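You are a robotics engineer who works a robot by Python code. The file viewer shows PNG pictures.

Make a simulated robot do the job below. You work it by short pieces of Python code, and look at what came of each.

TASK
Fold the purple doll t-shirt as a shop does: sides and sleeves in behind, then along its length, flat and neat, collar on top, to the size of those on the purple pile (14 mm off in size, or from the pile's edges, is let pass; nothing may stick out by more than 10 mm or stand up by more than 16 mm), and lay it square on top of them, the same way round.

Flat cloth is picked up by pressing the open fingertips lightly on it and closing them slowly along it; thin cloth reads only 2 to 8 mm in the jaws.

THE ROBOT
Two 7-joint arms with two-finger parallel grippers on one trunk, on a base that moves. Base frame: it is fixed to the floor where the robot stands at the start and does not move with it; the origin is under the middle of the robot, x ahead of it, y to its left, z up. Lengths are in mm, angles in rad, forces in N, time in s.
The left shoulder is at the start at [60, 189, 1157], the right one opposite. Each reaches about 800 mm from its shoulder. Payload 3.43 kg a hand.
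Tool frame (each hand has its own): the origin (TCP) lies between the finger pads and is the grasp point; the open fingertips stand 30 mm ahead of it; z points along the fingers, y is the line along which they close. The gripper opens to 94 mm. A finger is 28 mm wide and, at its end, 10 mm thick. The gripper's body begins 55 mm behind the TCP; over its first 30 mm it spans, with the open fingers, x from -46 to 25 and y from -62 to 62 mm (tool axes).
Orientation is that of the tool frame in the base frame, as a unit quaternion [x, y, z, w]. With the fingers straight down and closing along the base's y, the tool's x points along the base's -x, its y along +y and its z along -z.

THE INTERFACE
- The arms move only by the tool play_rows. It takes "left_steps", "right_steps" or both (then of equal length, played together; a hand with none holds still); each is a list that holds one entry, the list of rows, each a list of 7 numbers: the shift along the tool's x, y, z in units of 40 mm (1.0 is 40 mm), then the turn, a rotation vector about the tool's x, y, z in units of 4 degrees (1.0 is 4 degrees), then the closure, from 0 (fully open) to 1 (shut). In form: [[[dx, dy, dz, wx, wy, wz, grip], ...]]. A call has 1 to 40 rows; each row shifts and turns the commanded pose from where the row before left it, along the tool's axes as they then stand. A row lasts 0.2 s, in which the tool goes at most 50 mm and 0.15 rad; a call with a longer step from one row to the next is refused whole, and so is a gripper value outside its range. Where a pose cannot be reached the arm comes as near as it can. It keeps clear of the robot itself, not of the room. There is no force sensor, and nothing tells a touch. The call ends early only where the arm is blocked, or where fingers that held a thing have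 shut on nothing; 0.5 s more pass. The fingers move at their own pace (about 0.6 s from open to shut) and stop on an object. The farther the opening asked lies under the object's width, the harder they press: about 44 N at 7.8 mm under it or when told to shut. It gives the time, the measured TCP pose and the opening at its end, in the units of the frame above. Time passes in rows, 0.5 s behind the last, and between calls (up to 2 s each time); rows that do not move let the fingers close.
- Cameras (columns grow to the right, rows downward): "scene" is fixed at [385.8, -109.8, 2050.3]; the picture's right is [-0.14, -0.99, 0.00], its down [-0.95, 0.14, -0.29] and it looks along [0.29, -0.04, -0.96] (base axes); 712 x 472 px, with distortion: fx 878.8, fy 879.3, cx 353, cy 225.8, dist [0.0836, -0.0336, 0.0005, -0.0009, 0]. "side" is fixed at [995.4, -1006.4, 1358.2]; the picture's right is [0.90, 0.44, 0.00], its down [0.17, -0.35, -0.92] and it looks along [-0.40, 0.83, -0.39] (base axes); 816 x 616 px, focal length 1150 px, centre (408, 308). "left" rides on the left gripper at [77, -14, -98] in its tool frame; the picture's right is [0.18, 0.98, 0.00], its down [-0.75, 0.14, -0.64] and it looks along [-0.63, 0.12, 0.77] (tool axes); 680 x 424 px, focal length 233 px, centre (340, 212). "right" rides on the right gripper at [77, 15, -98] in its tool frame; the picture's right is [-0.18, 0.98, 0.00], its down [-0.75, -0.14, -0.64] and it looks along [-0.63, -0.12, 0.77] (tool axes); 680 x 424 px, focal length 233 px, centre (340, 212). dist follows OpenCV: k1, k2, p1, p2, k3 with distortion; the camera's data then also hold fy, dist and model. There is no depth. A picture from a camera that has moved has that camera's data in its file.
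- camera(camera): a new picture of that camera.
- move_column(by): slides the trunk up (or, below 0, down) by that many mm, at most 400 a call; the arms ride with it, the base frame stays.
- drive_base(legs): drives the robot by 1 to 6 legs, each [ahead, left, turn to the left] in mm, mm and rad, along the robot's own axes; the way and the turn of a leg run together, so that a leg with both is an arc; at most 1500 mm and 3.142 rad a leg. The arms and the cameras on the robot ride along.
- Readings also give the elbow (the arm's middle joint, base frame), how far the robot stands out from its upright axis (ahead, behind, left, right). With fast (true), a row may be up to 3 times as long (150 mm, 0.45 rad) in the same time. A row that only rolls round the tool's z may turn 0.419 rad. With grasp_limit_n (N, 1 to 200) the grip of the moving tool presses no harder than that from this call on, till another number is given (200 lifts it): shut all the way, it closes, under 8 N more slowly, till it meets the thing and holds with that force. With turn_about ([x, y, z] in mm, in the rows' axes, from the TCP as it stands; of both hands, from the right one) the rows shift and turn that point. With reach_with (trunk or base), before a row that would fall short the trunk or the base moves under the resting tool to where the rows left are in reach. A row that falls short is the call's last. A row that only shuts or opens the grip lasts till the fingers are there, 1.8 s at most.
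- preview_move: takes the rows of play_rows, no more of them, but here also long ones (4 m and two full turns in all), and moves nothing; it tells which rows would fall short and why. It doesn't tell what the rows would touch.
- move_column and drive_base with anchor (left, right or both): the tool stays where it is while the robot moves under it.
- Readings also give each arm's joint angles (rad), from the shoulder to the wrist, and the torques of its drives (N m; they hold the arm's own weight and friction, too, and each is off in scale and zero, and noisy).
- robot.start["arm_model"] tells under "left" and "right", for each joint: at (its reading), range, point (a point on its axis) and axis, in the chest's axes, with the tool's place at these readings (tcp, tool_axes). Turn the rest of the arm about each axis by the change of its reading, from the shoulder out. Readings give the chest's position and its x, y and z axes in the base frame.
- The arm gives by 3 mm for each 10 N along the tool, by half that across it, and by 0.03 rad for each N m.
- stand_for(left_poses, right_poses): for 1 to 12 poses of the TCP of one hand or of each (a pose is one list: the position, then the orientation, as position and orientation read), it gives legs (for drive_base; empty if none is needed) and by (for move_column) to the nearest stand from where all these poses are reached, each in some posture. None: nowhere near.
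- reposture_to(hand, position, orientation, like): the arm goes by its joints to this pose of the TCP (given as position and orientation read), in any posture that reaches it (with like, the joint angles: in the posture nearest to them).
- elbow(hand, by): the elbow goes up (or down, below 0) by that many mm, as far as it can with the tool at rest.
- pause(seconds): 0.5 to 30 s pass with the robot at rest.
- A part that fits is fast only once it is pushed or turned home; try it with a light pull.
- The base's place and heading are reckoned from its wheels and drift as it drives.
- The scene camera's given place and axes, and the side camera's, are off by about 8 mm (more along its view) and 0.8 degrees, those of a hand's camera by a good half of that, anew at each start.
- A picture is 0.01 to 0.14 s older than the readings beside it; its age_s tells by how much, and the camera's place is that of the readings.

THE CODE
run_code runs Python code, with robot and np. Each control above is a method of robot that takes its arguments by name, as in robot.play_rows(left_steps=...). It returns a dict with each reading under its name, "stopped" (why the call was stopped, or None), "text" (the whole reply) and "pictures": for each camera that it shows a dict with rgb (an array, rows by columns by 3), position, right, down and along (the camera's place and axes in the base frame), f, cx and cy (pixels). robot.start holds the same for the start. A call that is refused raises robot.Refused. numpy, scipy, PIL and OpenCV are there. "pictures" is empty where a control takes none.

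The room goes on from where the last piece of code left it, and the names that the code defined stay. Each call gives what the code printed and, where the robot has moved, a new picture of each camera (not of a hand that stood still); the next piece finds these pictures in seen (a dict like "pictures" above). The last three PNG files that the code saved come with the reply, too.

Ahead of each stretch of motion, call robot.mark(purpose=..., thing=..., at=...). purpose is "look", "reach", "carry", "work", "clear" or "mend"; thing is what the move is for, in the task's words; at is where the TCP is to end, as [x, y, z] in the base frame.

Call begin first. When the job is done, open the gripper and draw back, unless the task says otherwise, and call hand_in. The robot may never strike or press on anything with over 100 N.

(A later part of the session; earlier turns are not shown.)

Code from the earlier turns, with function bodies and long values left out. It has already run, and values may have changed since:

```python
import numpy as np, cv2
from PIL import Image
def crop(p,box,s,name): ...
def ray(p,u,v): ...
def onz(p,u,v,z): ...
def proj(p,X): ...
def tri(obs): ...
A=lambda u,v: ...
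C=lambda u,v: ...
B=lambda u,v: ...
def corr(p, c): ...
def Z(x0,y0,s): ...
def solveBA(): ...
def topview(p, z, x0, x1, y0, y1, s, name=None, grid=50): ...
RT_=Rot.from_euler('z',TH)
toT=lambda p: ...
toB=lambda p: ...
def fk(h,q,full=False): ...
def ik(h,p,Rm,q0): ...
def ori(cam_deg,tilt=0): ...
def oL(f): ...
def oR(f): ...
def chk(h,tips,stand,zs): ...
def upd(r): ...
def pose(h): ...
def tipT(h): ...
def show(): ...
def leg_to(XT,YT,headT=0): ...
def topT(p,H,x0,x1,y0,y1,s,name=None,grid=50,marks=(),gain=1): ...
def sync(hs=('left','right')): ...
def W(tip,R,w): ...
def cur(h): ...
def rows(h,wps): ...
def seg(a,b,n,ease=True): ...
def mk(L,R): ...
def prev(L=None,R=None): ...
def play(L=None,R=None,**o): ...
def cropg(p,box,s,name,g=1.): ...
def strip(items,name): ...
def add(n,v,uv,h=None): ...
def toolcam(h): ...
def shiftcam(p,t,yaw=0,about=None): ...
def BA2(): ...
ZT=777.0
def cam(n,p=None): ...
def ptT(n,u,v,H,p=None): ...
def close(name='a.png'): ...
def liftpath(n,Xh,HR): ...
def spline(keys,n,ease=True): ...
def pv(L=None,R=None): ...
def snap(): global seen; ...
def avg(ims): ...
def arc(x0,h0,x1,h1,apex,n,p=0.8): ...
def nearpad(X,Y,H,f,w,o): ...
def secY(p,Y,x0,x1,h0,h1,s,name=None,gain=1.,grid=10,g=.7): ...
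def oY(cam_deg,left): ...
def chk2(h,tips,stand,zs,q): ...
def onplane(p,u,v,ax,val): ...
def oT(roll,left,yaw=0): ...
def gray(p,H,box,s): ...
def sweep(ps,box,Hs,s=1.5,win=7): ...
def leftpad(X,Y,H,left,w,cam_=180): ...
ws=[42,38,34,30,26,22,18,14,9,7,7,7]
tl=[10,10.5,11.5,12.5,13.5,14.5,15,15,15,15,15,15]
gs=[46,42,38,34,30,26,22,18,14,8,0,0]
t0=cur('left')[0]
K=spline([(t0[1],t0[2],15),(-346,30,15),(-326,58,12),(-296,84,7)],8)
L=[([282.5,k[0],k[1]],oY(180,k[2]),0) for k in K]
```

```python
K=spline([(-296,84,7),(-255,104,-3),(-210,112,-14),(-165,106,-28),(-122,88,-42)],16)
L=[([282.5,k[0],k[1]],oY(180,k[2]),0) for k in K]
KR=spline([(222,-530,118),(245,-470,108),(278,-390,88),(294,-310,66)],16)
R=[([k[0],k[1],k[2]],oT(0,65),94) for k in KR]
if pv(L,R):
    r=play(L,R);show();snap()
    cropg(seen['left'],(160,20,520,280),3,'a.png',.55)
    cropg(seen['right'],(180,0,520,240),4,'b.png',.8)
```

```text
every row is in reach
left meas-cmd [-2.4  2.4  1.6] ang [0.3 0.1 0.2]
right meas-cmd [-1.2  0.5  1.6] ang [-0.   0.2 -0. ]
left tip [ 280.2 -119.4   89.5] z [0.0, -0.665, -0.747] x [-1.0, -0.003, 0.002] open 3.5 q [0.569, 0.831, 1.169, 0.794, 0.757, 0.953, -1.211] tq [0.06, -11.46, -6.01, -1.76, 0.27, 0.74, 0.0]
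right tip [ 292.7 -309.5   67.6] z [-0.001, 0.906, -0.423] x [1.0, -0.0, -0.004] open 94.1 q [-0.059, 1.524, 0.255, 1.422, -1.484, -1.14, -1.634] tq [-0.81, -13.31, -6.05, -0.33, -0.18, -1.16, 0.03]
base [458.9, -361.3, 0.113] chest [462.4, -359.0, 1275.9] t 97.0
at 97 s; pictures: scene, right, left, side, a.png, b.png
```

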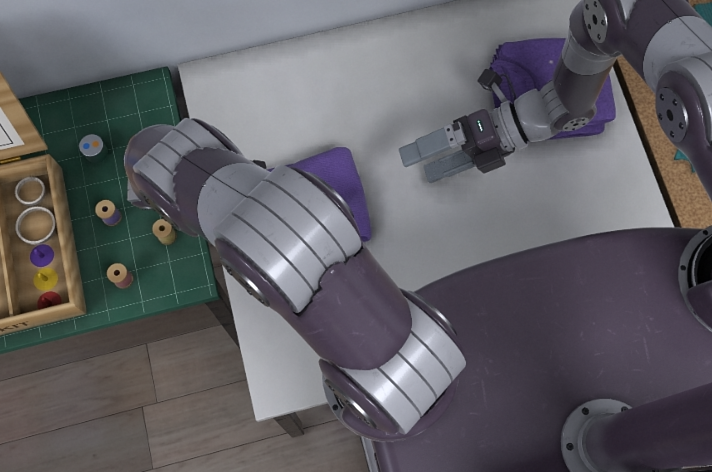

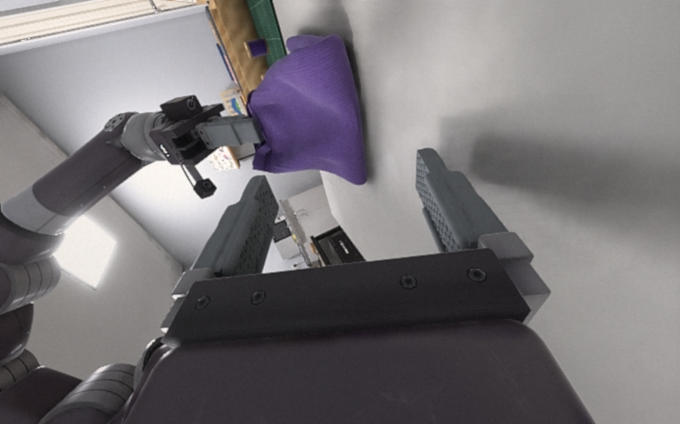

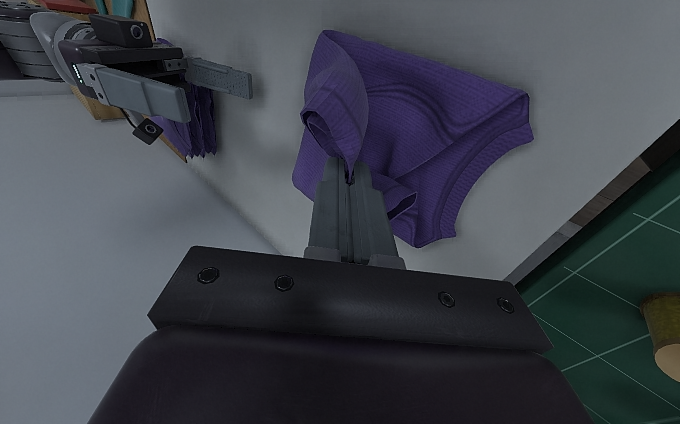

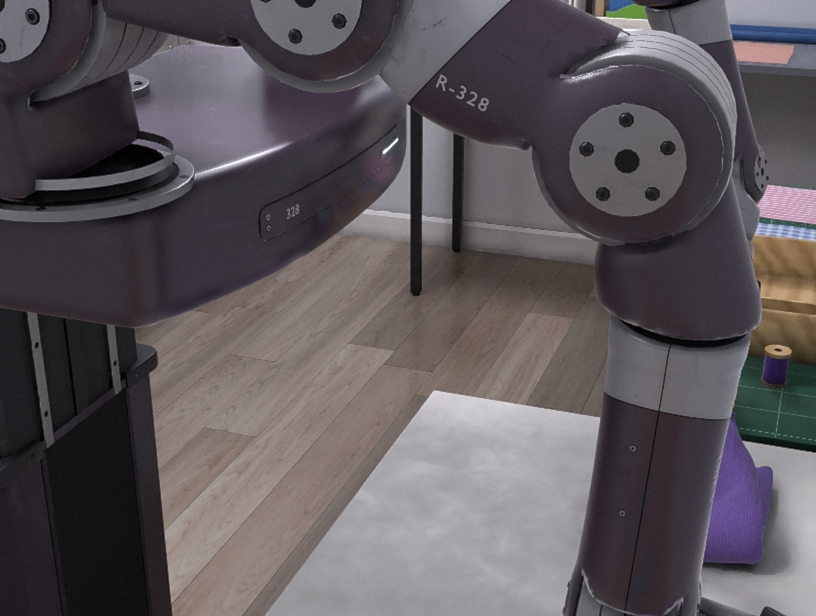

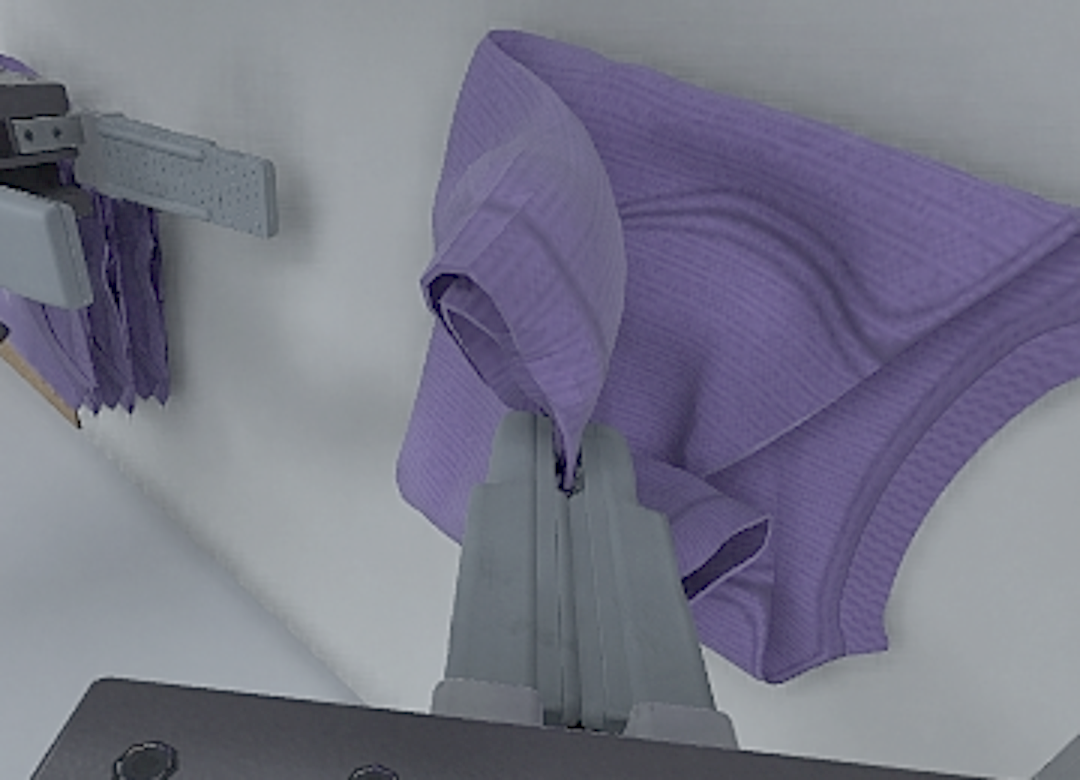

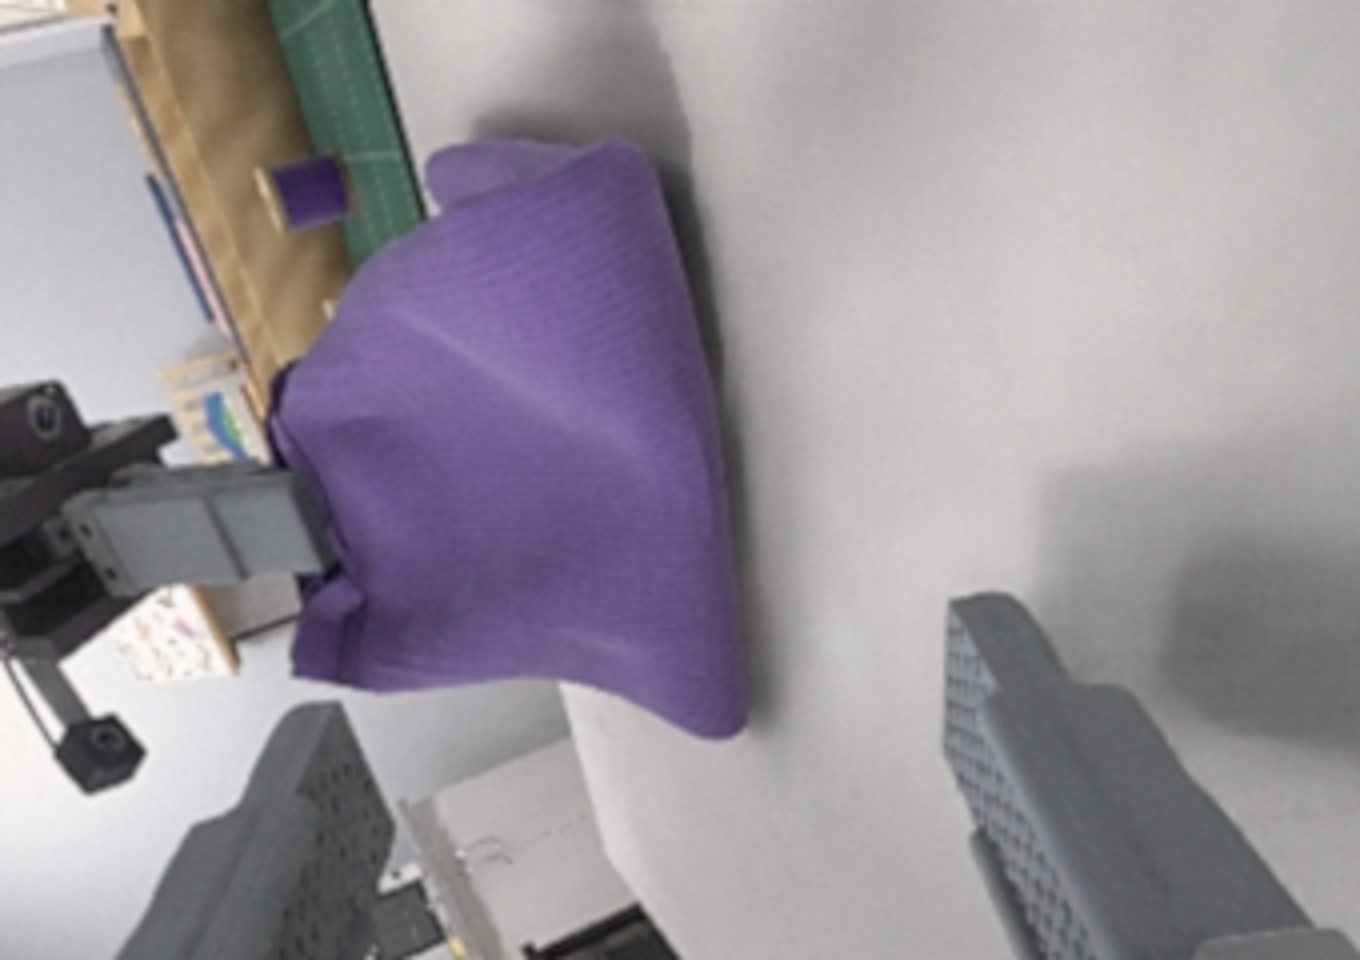

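```python
PD=dict(seen)
ZL=Z(160,20,3);ZR=Z(180,0,4)
cL,cR,cS=cam('left'),cam('right'),cam('scene')
for n,obs in dict(near_fold=[(cL,*ZL(492,32)),(cR,*ZR(728,735)),(cS,370,238)],far_fold=[(cL,*ZL(398,490)),(cR,*ZR(622,140)),(cS,348,147.5)],near_hem=[(cL,*ZL(425,280)),(cR,*ZR(297,670))]).items():
    X,e=tri(obs);print(n,toT(X)-[0,0,ZT],e)
print('collar tips',ptT('left',*ZL(888,648),3),ptT('left',534,140,3))
for H in(60,75,90):print(H,'far hem corner',ptT('left',*ZL(770,520),H),ptT('left',*ZL(690,595),H))
topT(cS,10,190,400,-260,-120,5,'a.png',grid=20,gain=1.3)
cropg(avg([robot.camera(camera='left')['pictures']['left'] for _ in range(3)]),(280,90,480,260),6,'b.png',.5)
cropg(avg([robot.camera(camera='right')['pictures']['right'] for _ in range(3)]),(220,20,390,195),7,'c.png',.7)
```

```text
near_fold [ 216.3 -221.5   13.2] [2.4, 2.9, 1.8]
far_fold [ 363.6 -228.4   25.4] [8.2, 5.2, 5.6]
near_hem [ 242.7 -129.8  118.5] [2.4, 2.4]
collar tips [329.9 -48.8   3. ] [239.8 -44.6   3. ]
60 far hem corner [280.2 -82.   60. ] [309.  -91.6  60. ]
75 far hem corner [271.7 -78.4  75. ] [297.2 -86.8  75. ]
90 far hem corner [263.1 -74.7  90. ] [285.5 -82.1  90. ]
at 97 s; pictures: a.png, b.png, c.png
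```

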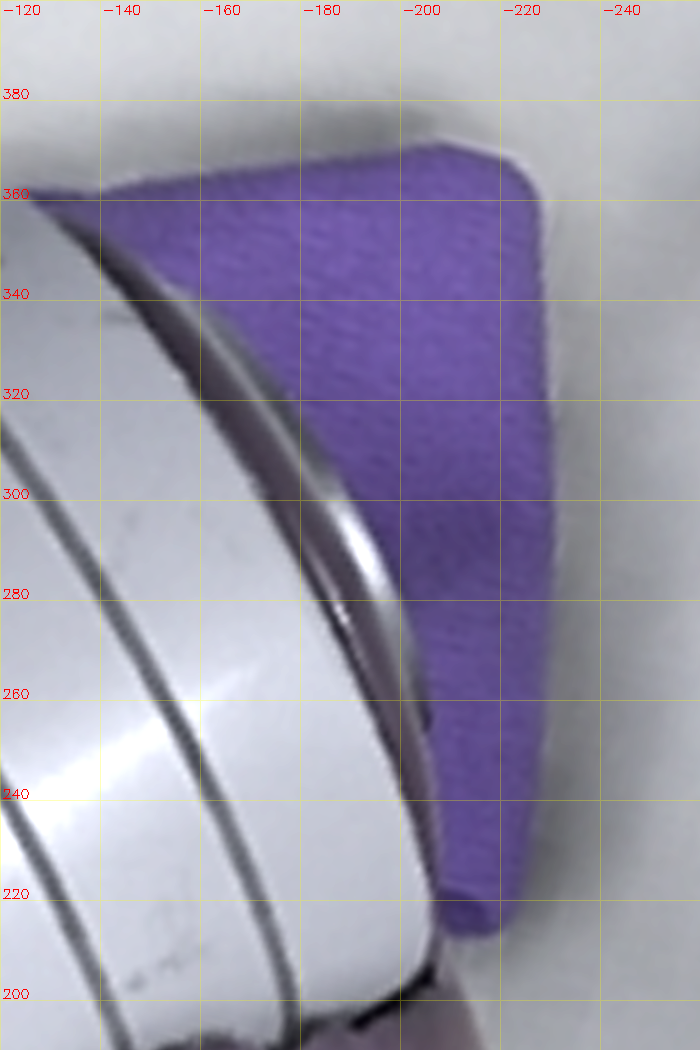

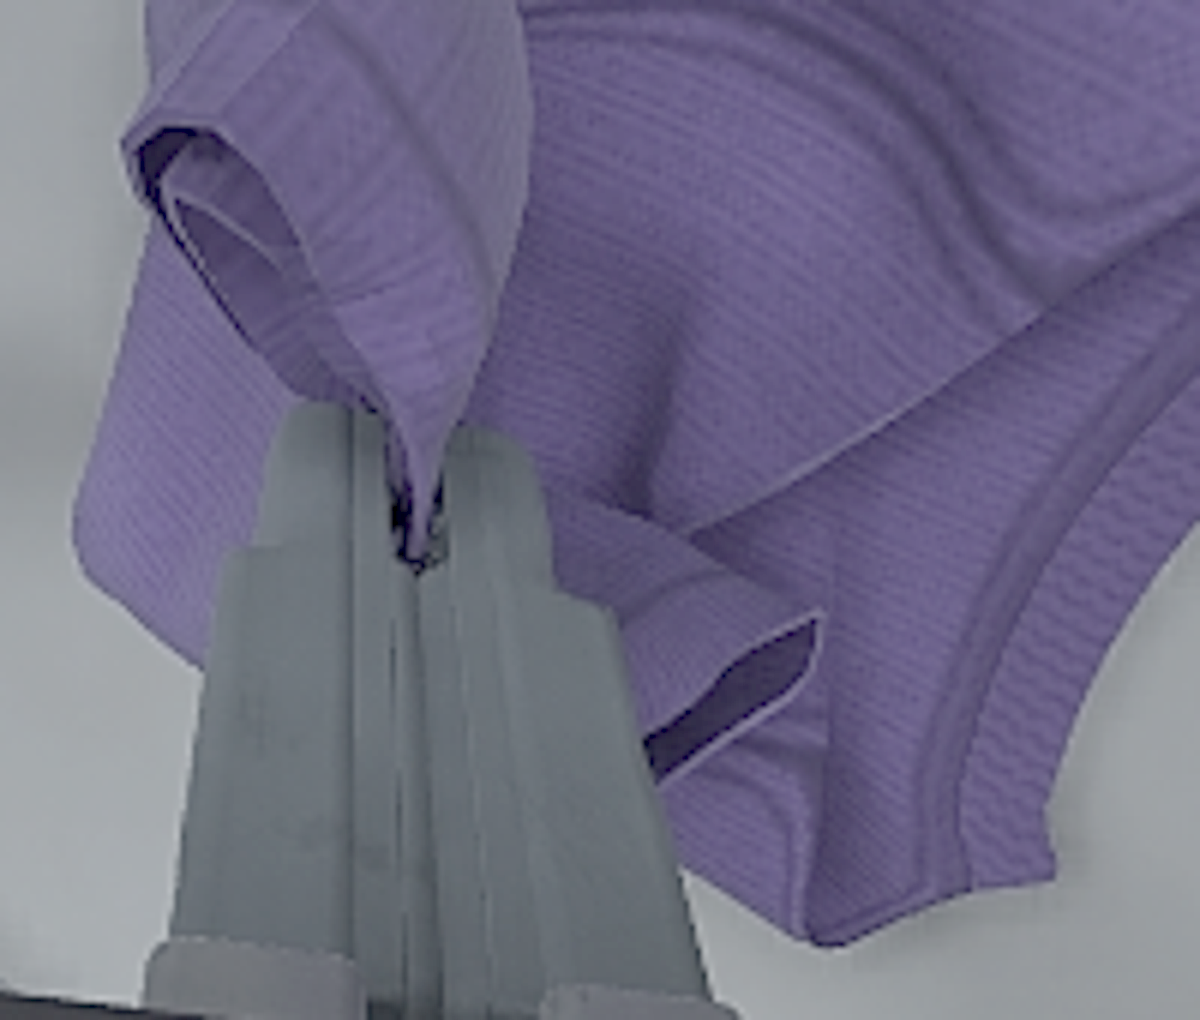

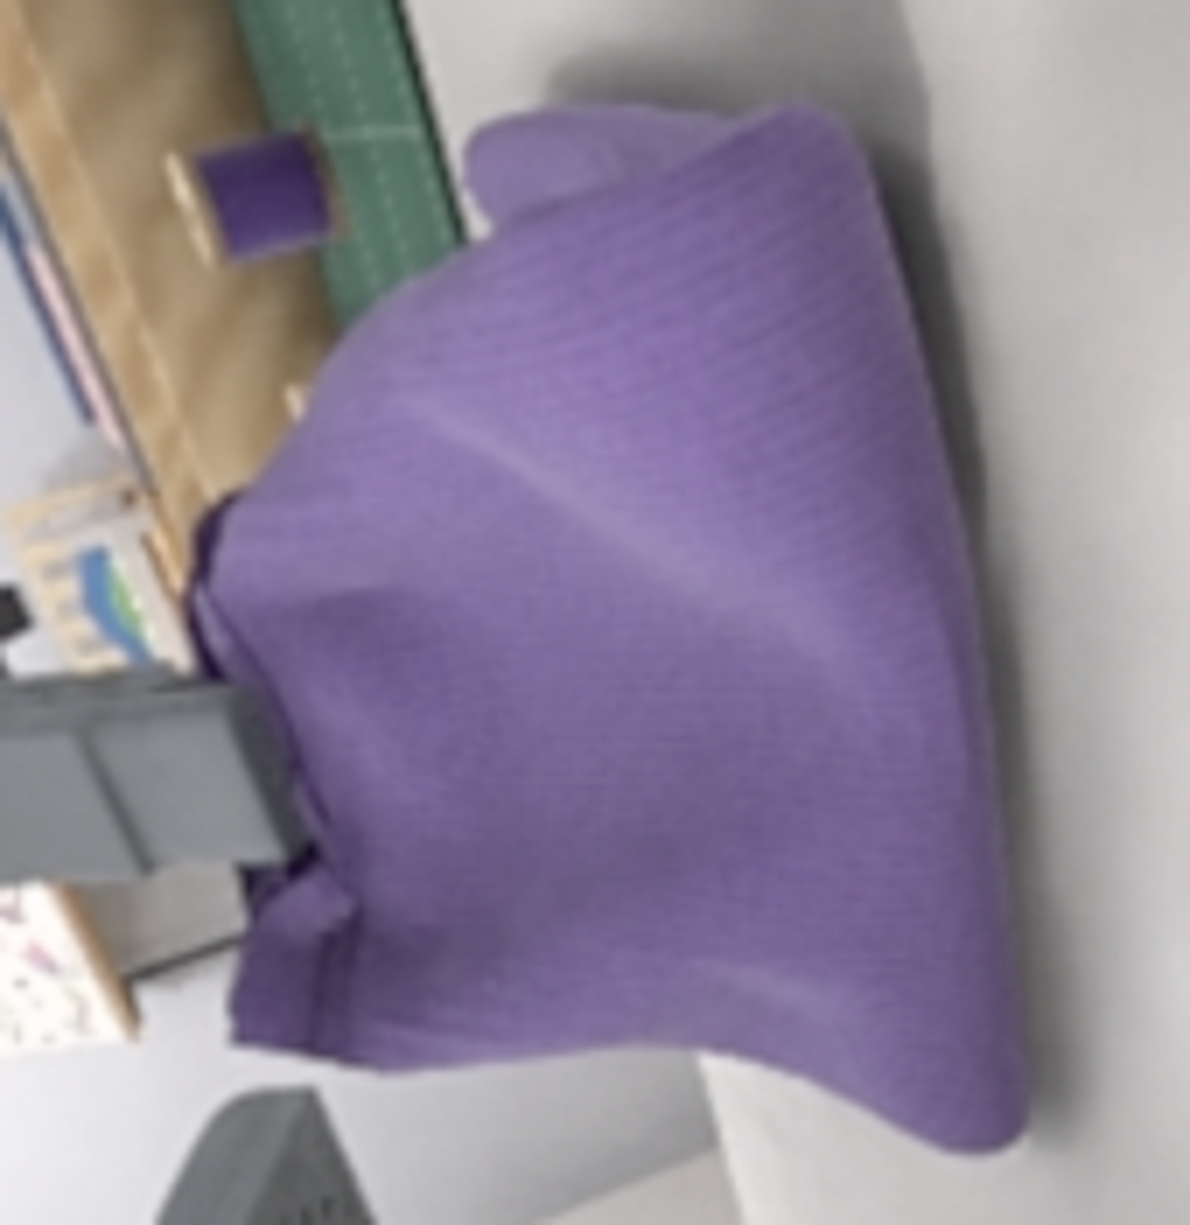

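```python
K=spline([(282.5,-122,88,-42),(293,-117,77,-42),(301,-113,64,-42)],6)
L=[([k[0],k[1],k[2]],oY(180,k[3]),0) for k in K]
if pv(L,None):
    r=play(L,None);show();snap()
    cropg(seen['left'],(240,20,560,280),4,'a.png',.5)
    cropg(seen['right'],(220,20,390,195),6,'b.png',.7)
```

```text
every row is in reach
left meas-cmd [-1.2  0.9  2.7] ang [0.3 0.1 0.2]
left tip [ 299.8 -112.    66.6] z [0.0, -0.665, -0.747] x [-1.0, -0.003, 0.002] open 3.5 q [0.559, 1.025, 0.956, 0.81, 0.766, 0.949, -1.206] tq [0.04, -12.23, -6.24, -1.84, 0.28, 0.79, 0.01]
right tip [ 292.8 -309.3   67.5] z [-0.001, 0.906, -0.423] x [1.0, -0.0, -0.004] open 94.1 q [-0.059, 1.52, 0.255, 1.424, -1.482, -1.14, -1.634] tq [-0.74, -13.17, -6.03, -0.43, -0.12, -1.15, 0.01]
base [458.9, -361.3, 0.113] chest [462.6, -358.7, 1275.1] t 99.7
at 100 s; pictures: scene, left, side, a.png, b.png
```

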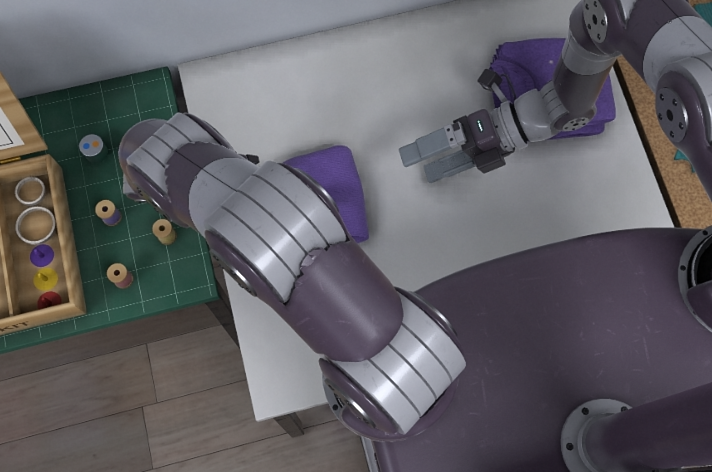

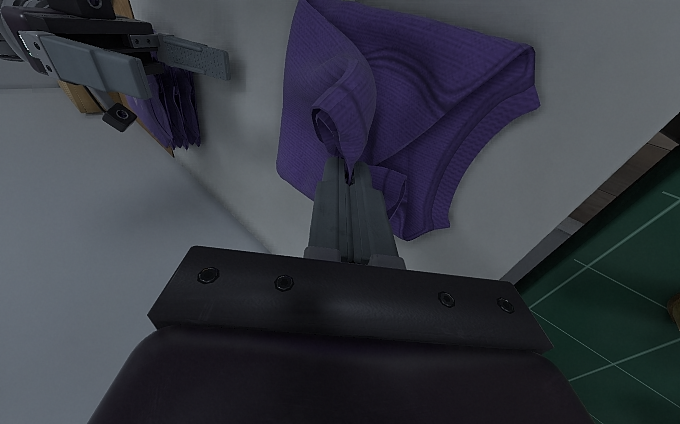

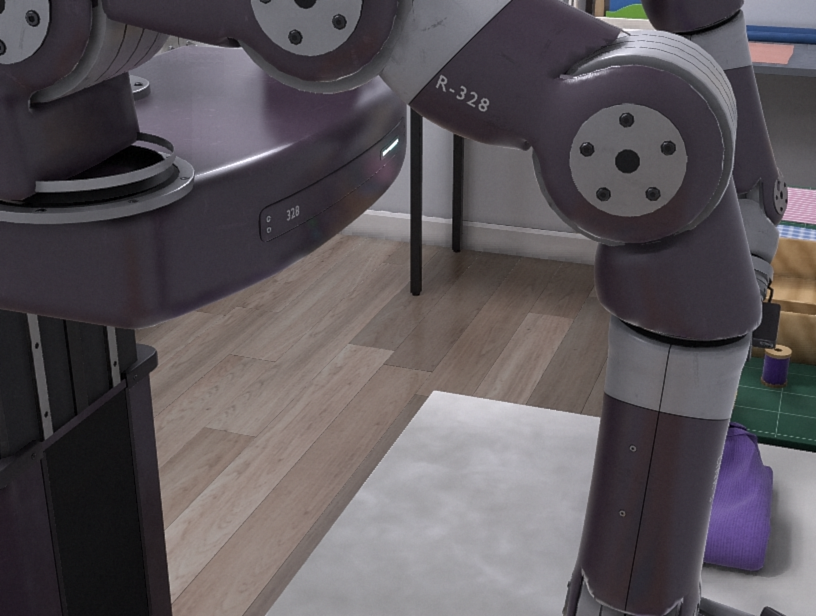

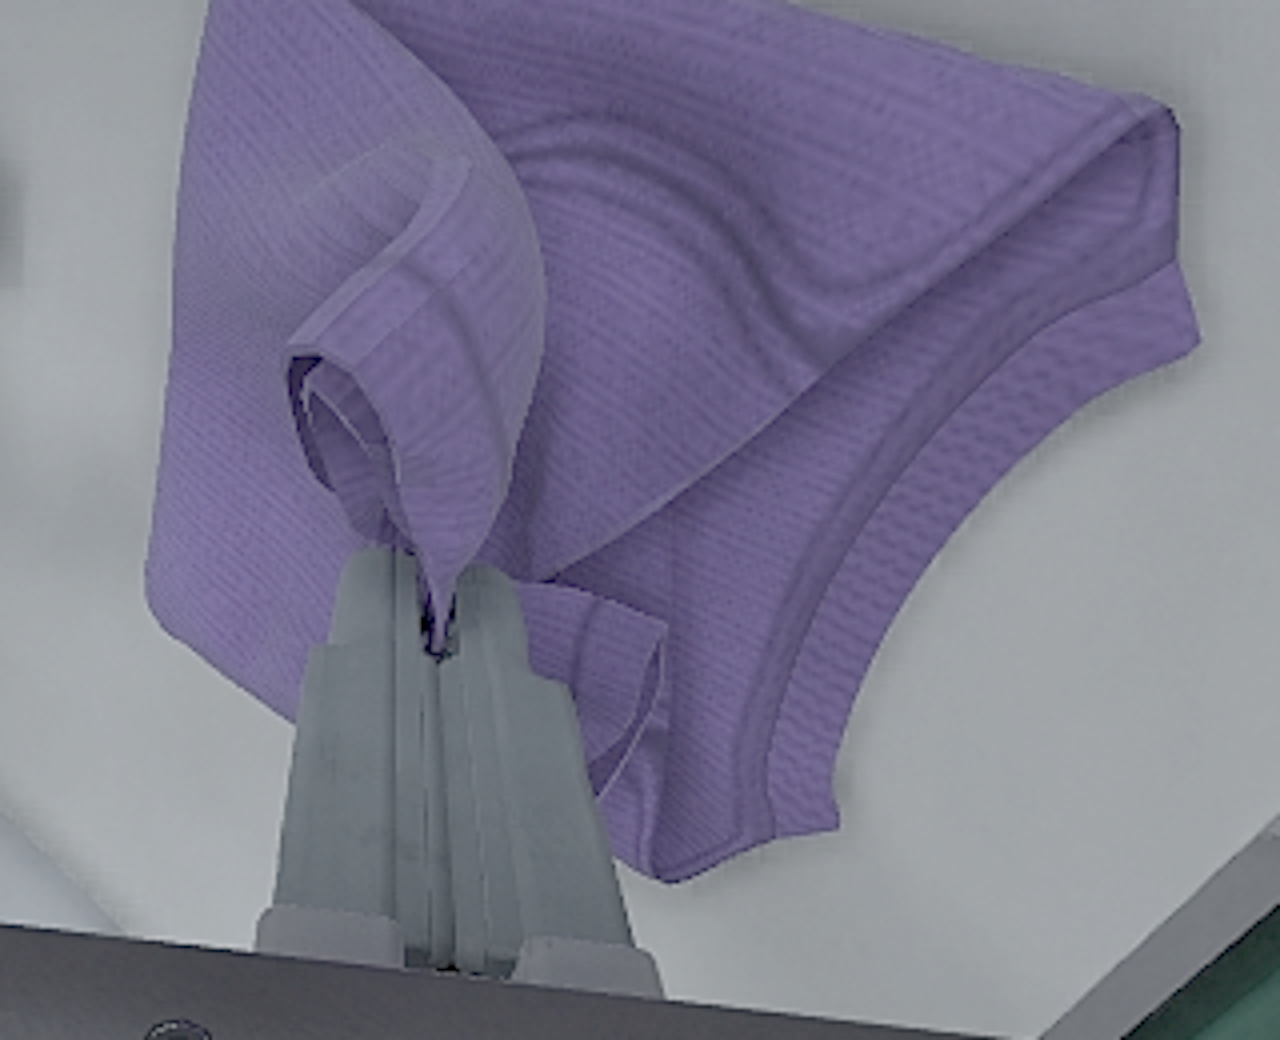

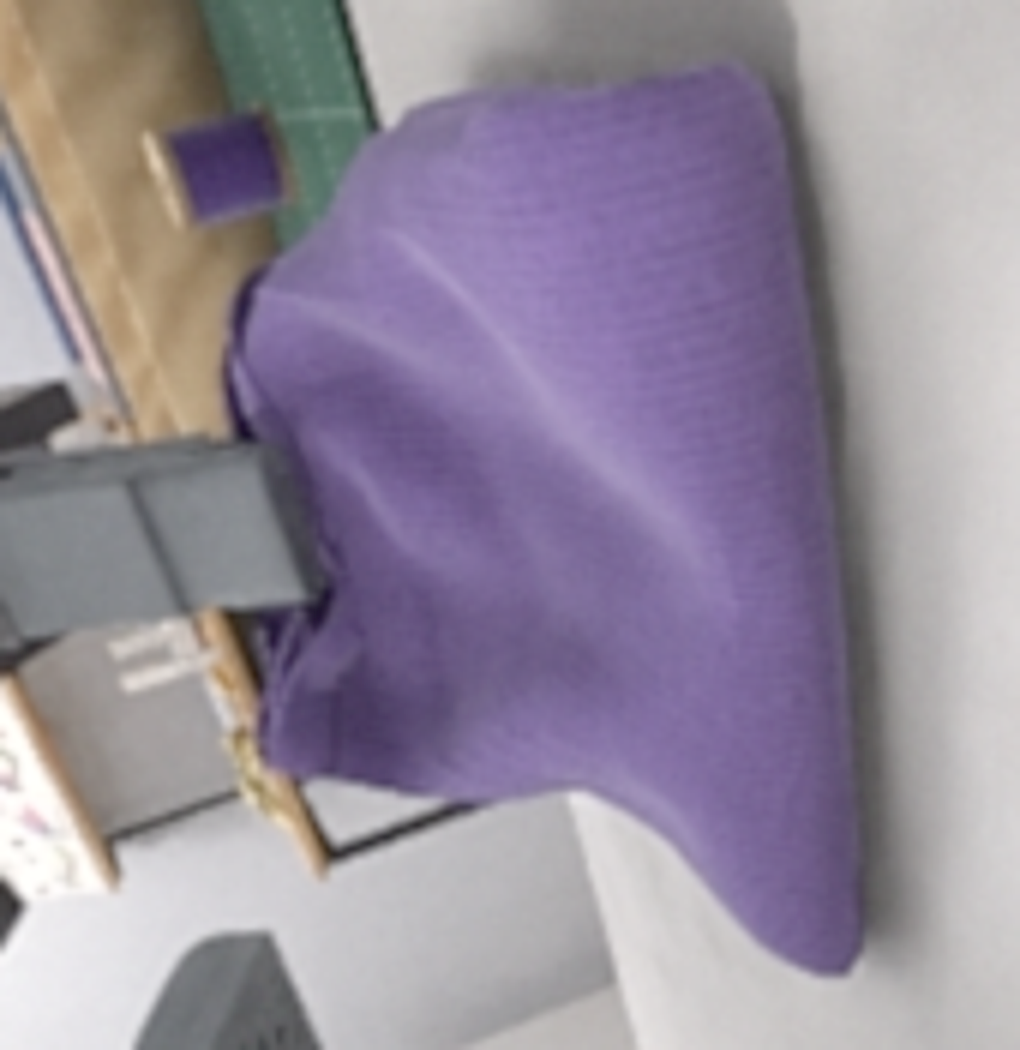

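```python
ZL=Z(240,20,4)
for H in(15,25,35,45):print(H,ptT('left',*ZL(665,622),H),ptT('left',*ZL(600,795),H))
X,e=tri([(cam('left'),*ZL(290,350)),(cam('right'),*Z(220,20,6)(268,760))]);print(toT(X)-[0,0,ZT],e)
topT(cam('scene'),10,190,400,-260,-120,5,'a.png',grid=20,gain=1.3);
```

```text
15 [303.7 -92.7  15. ] [346.2 -90.9  15. ]
25 [298.5 -89.4  25. ] [338.3 -87.8  25. ]
35 [293.4 -86.2  35. ] [330.5 -84.6  35. ]
45 [288.3 -82.9  45. ] [322.6 -81.5  45. ]
[ 258.3 -116.2   95.3] [2.9, 2.9]
at 100 s; pictures: a.png
```

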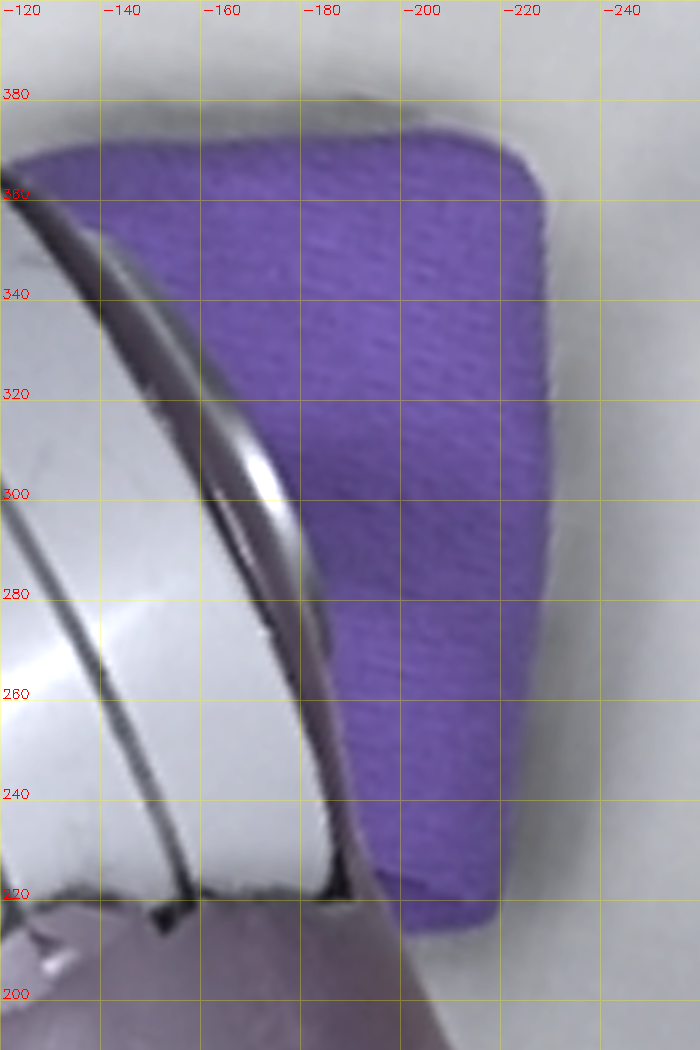

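```python
K=spline([(301,-113,64,-42),(299,-105,74,-42),(296,-94,72,-42),(294,-87,62,-42)],7)
L=[([k[0],k[1],k[2]],oY(180,k[3]),0) for k in K]
if pv(L,None):
    r=play(L,None);show();snap()
    cropg(seen['left'],(220,0,540,280),4,'a.png',.5)
    cropg(seen['right'],(220,20,390,195),6,'b.png',.7)
    topT(cam('scene'),10,190,400,-260,-120,5,'c.png',grid=20,gain=1.3)
```

```text
every row is in reach
left meas-cmd [-1.6  1.9  2.5] ang [ 0.3 -0.   0.1]
left tip [292.4 -85.   64.4] z [0.002, -0.665, -0.747] x [-1.0, -0.002, -0.0] open 3.5 q [0.625, 1.1, 0.815, 0.89, 0.721, 0.956, -1.237] tq [0.69, -12.42, -6.32, -1.84, 0.16, 0.82, -0.02]
right tip [ 292.7 -309.2   67.5] z [-0.001, 0.906, -0.424] x [1.0, -0.0, -0.004] open 94.1 q [-0.059, 1.522, 0.255, 1.422, -1.482, -1.14, -1.634] tq [-0.67, -12.93, -6.04, -0.29, -0.13, -1.16, 0.03]
base [458.9, -361.3, 0.113] chest [462.5, -358.5, 1275.5] t 101.8
at 102 s; pictures: scene, left, side, a.png, b.png, c.png
```

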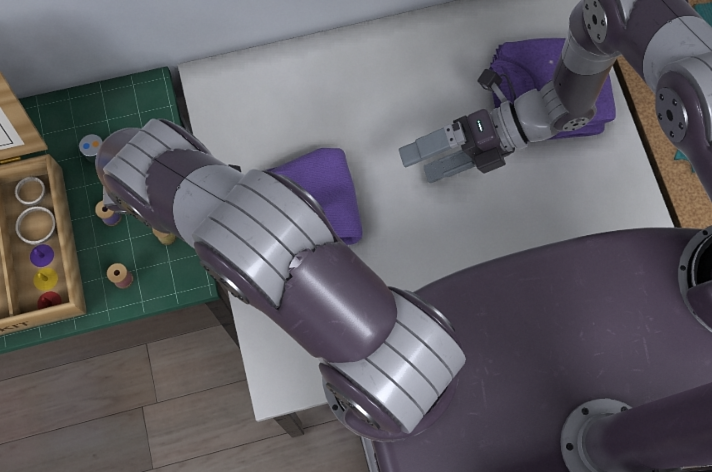

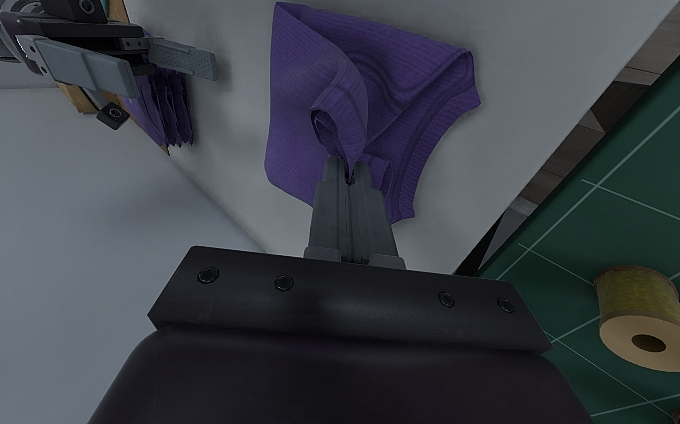

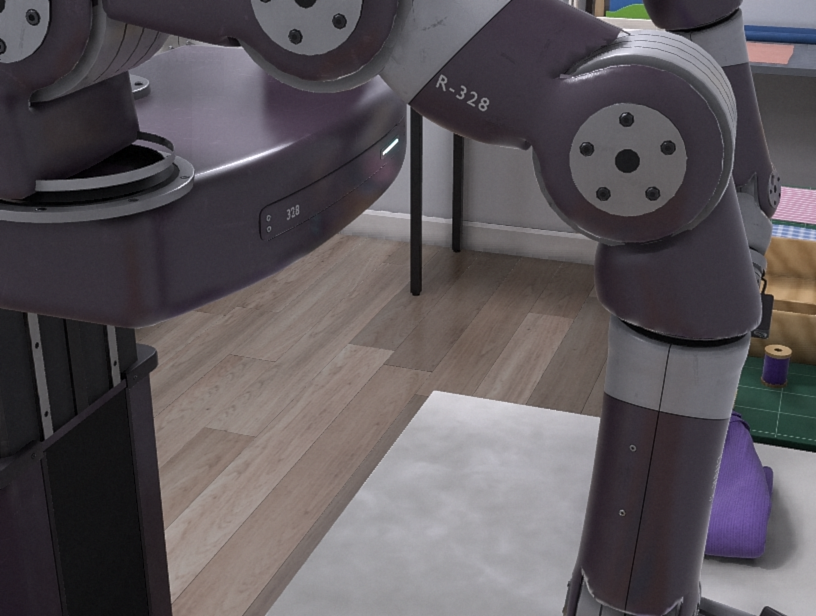

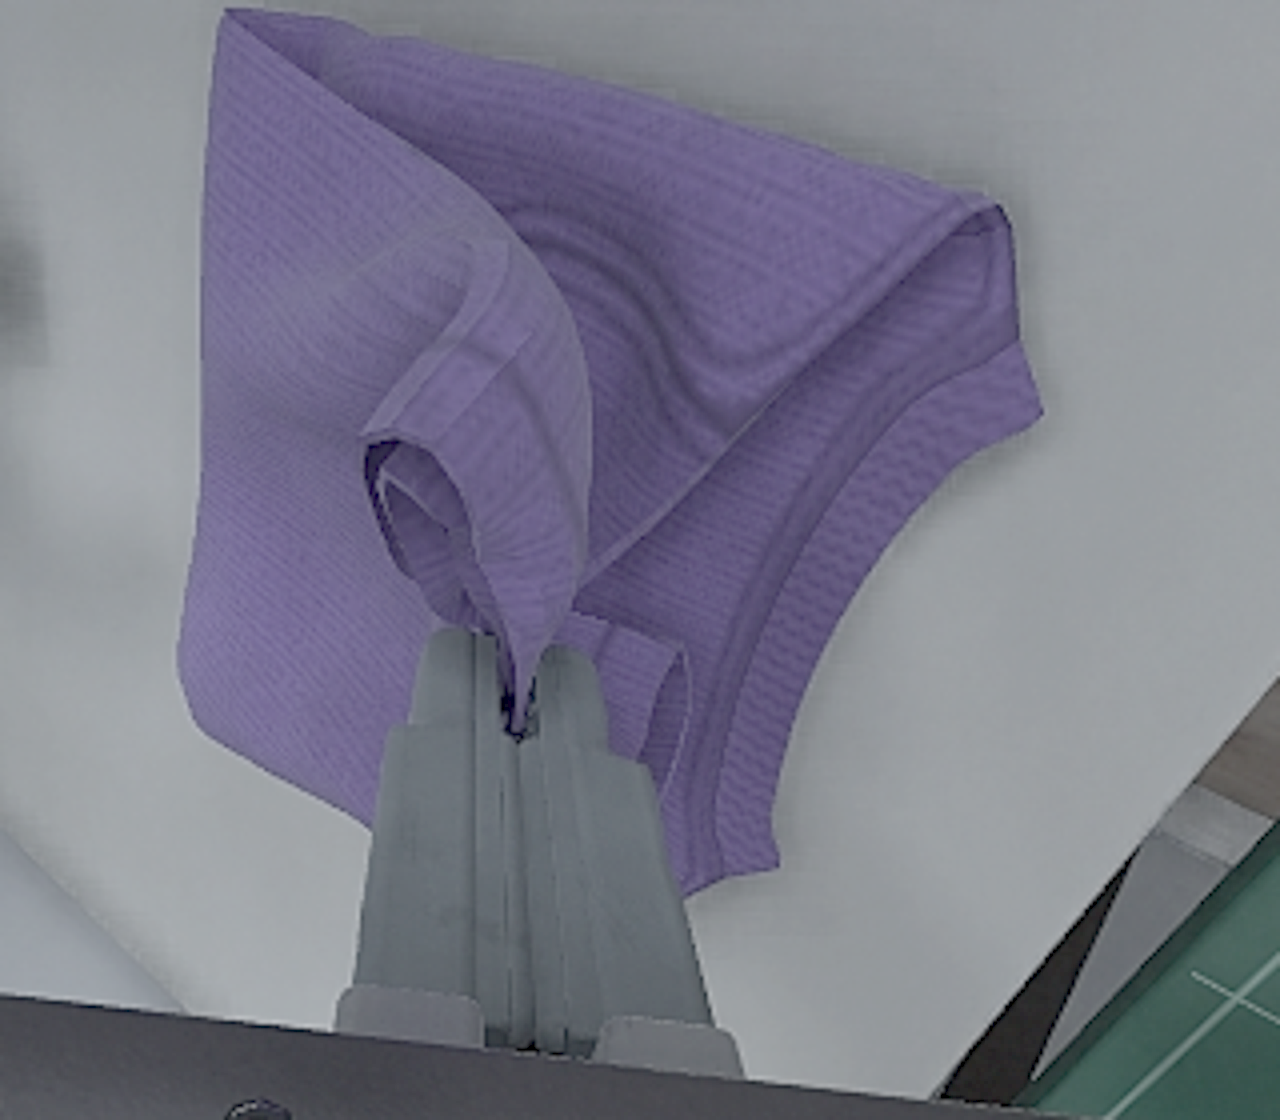

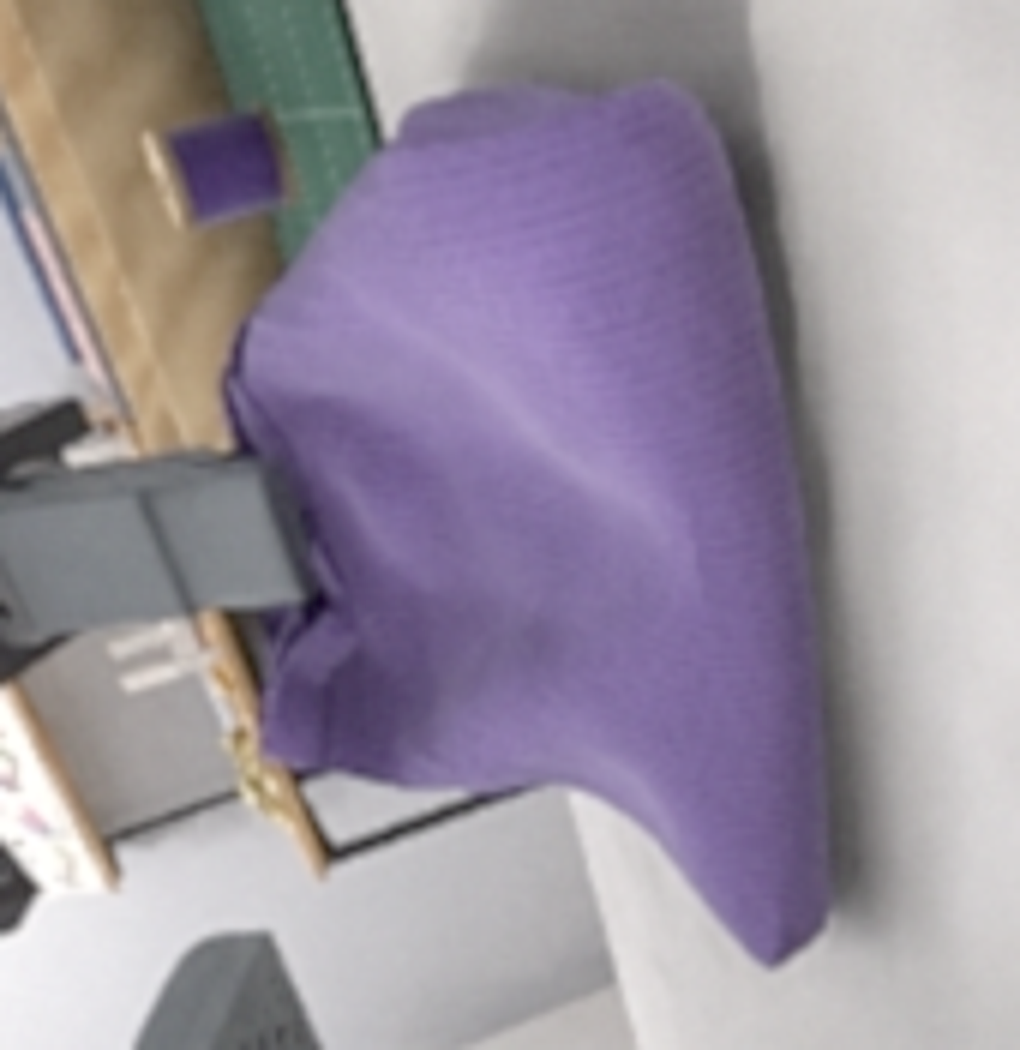

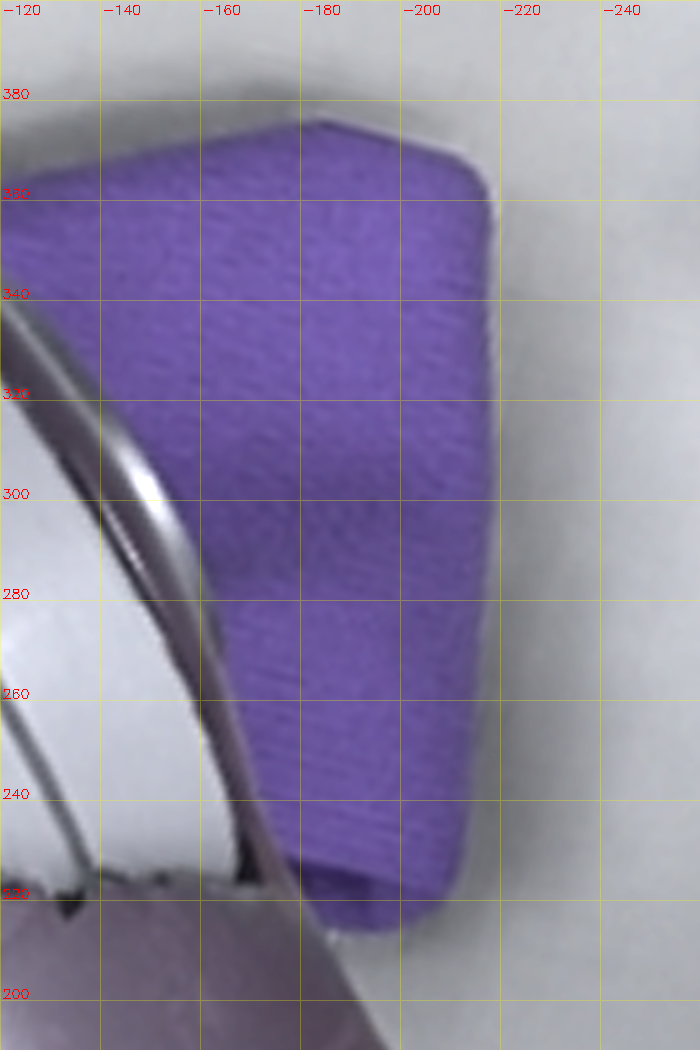

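```python
PE=dict(seen)
ZL=Z(220,0,4);ZR=Z(220,20,6);cL,cR,cS,cD=cam('left'),cam('right'),cam('scene'),cam('side')
X,e=tri([(cL,*ZL(228,10)),(cR,*ZR(772,965))]);print('near crease',toT(X)-[0,0,ZT],e)
uv=proj(cS,toB([375.5,-183.5,ZT+10]))[0]
X,e=tri([(cS,*uv),(cR,*ZR(655,78))]);print('far crease',toT(X)-[0,0,ZT],e)
for H in(15,25):print('far flap corner',ptT('left',*ZL(686,650),H))
print('collar tips',ptT('left',*ZL(1044,411),3),ptT('left',*ZL(780,866),3))
# R's silhouette of the nose, as lines in the Y-H plane at given X
for uv in((715,150),(760,300),(795,480),(818,650),(830,850)):
    o,d=ray(cR,*ZR(*uv));o=toT(o)-[0,0,ZT];d=RT_.inv().apply(d)
    print(uv,[o+d*(H-o[2])/d[2] for H in(5,12,20)])
cropg(seen['side'],(690,400,800,580),6,'a.png',.7)
```

```text
near crease [ 218.7 -206.4   23.5] [1.9, 1.9]
far crease [ 369.1 -184.6    9.1] [6.4, 6.4]
far flap corner [291.8 -80.   15. ]
far flap corner [286.9 -75.8  25. ]
collar tips [238.9 -45.4   3. ] [330.2 -48.7   3. ]
(715, 150) [array([ 353.7, -199.5,    5. ]), array([ 354.9, -214.9,   12. ]), array([ 356.2, -232.5,   20. ])]
(760, 300) [array([ 334.6, -207.5,    5. ]), array([ 337. , -222.4,   12. ]), array([ 339.8, -239.5,   20. ])]
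(795, 480) [array([ 309., -211.,    5.]), array([ 313.2, -225.6,   12. ]), array([ 318. , -242.4,   20. ])]
(818, 650) [array([ 280.8, -210.6,    5. ]), array([ 286.8, -225.3,   12. ]), array([ 293.7, -242.1,   20. ])]
(830, 850) [array([ 238.5, -203.3,    5. ]), array([ 247.3, -218.5,   12. ]), array([ 257.4, -235.9,   20. ])]
at 102 s; pictures: a.png
```

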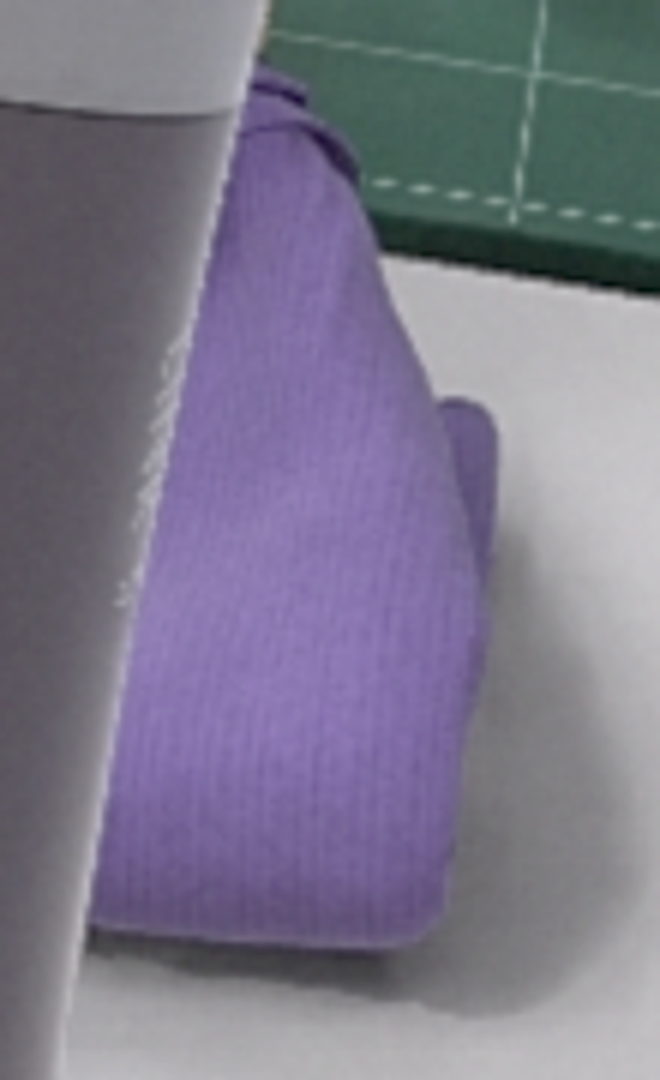

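```python
p,Rm=pose('right')
pts={(sx,sy):p+Rm.apply([sx*13.2,sy*47.05,30]) for sx in(1,-1) for sy in(1,-1)}
def overlay(pc,box,s,P,g=.7):
    im=Image.fromarray(pc['rgb']).crop(box);im=np.array(im.resize((im.width*s,im.height*s),Image.BICUBIC));im=(255*(im/255.)**g).astype(np.uint8)
    for u,v in proj(pc,np.array(P)):cv2.circle(im,(int((u-box[0]+.5)*s),int((v-box[1]+.5)*s)),3,(255,0,0),-1)
    return im
P=list(pts.values());print({k:toT(v)-[0,0,ZT] for k,v in pts.items()})
Image.fromarray(overlay(cL,(110,25,240,110),9,P,.55)).save('a.png')
Image.fromarray(overlay(cS,(390,120,480,195),12,P,.9)).save('b.png')
```

```text
{(1, 1): array([ 305.7, -329.2,   24.8]), (1, -1): array([ 306. , -289.3,  110. ]), (-1, 1): array([ 279.3, -329.2,   24.9]), (-1, -1): array([ 279.6, -289.3,  110.1])}
at 102 s; pictures: a.png, b.png
```

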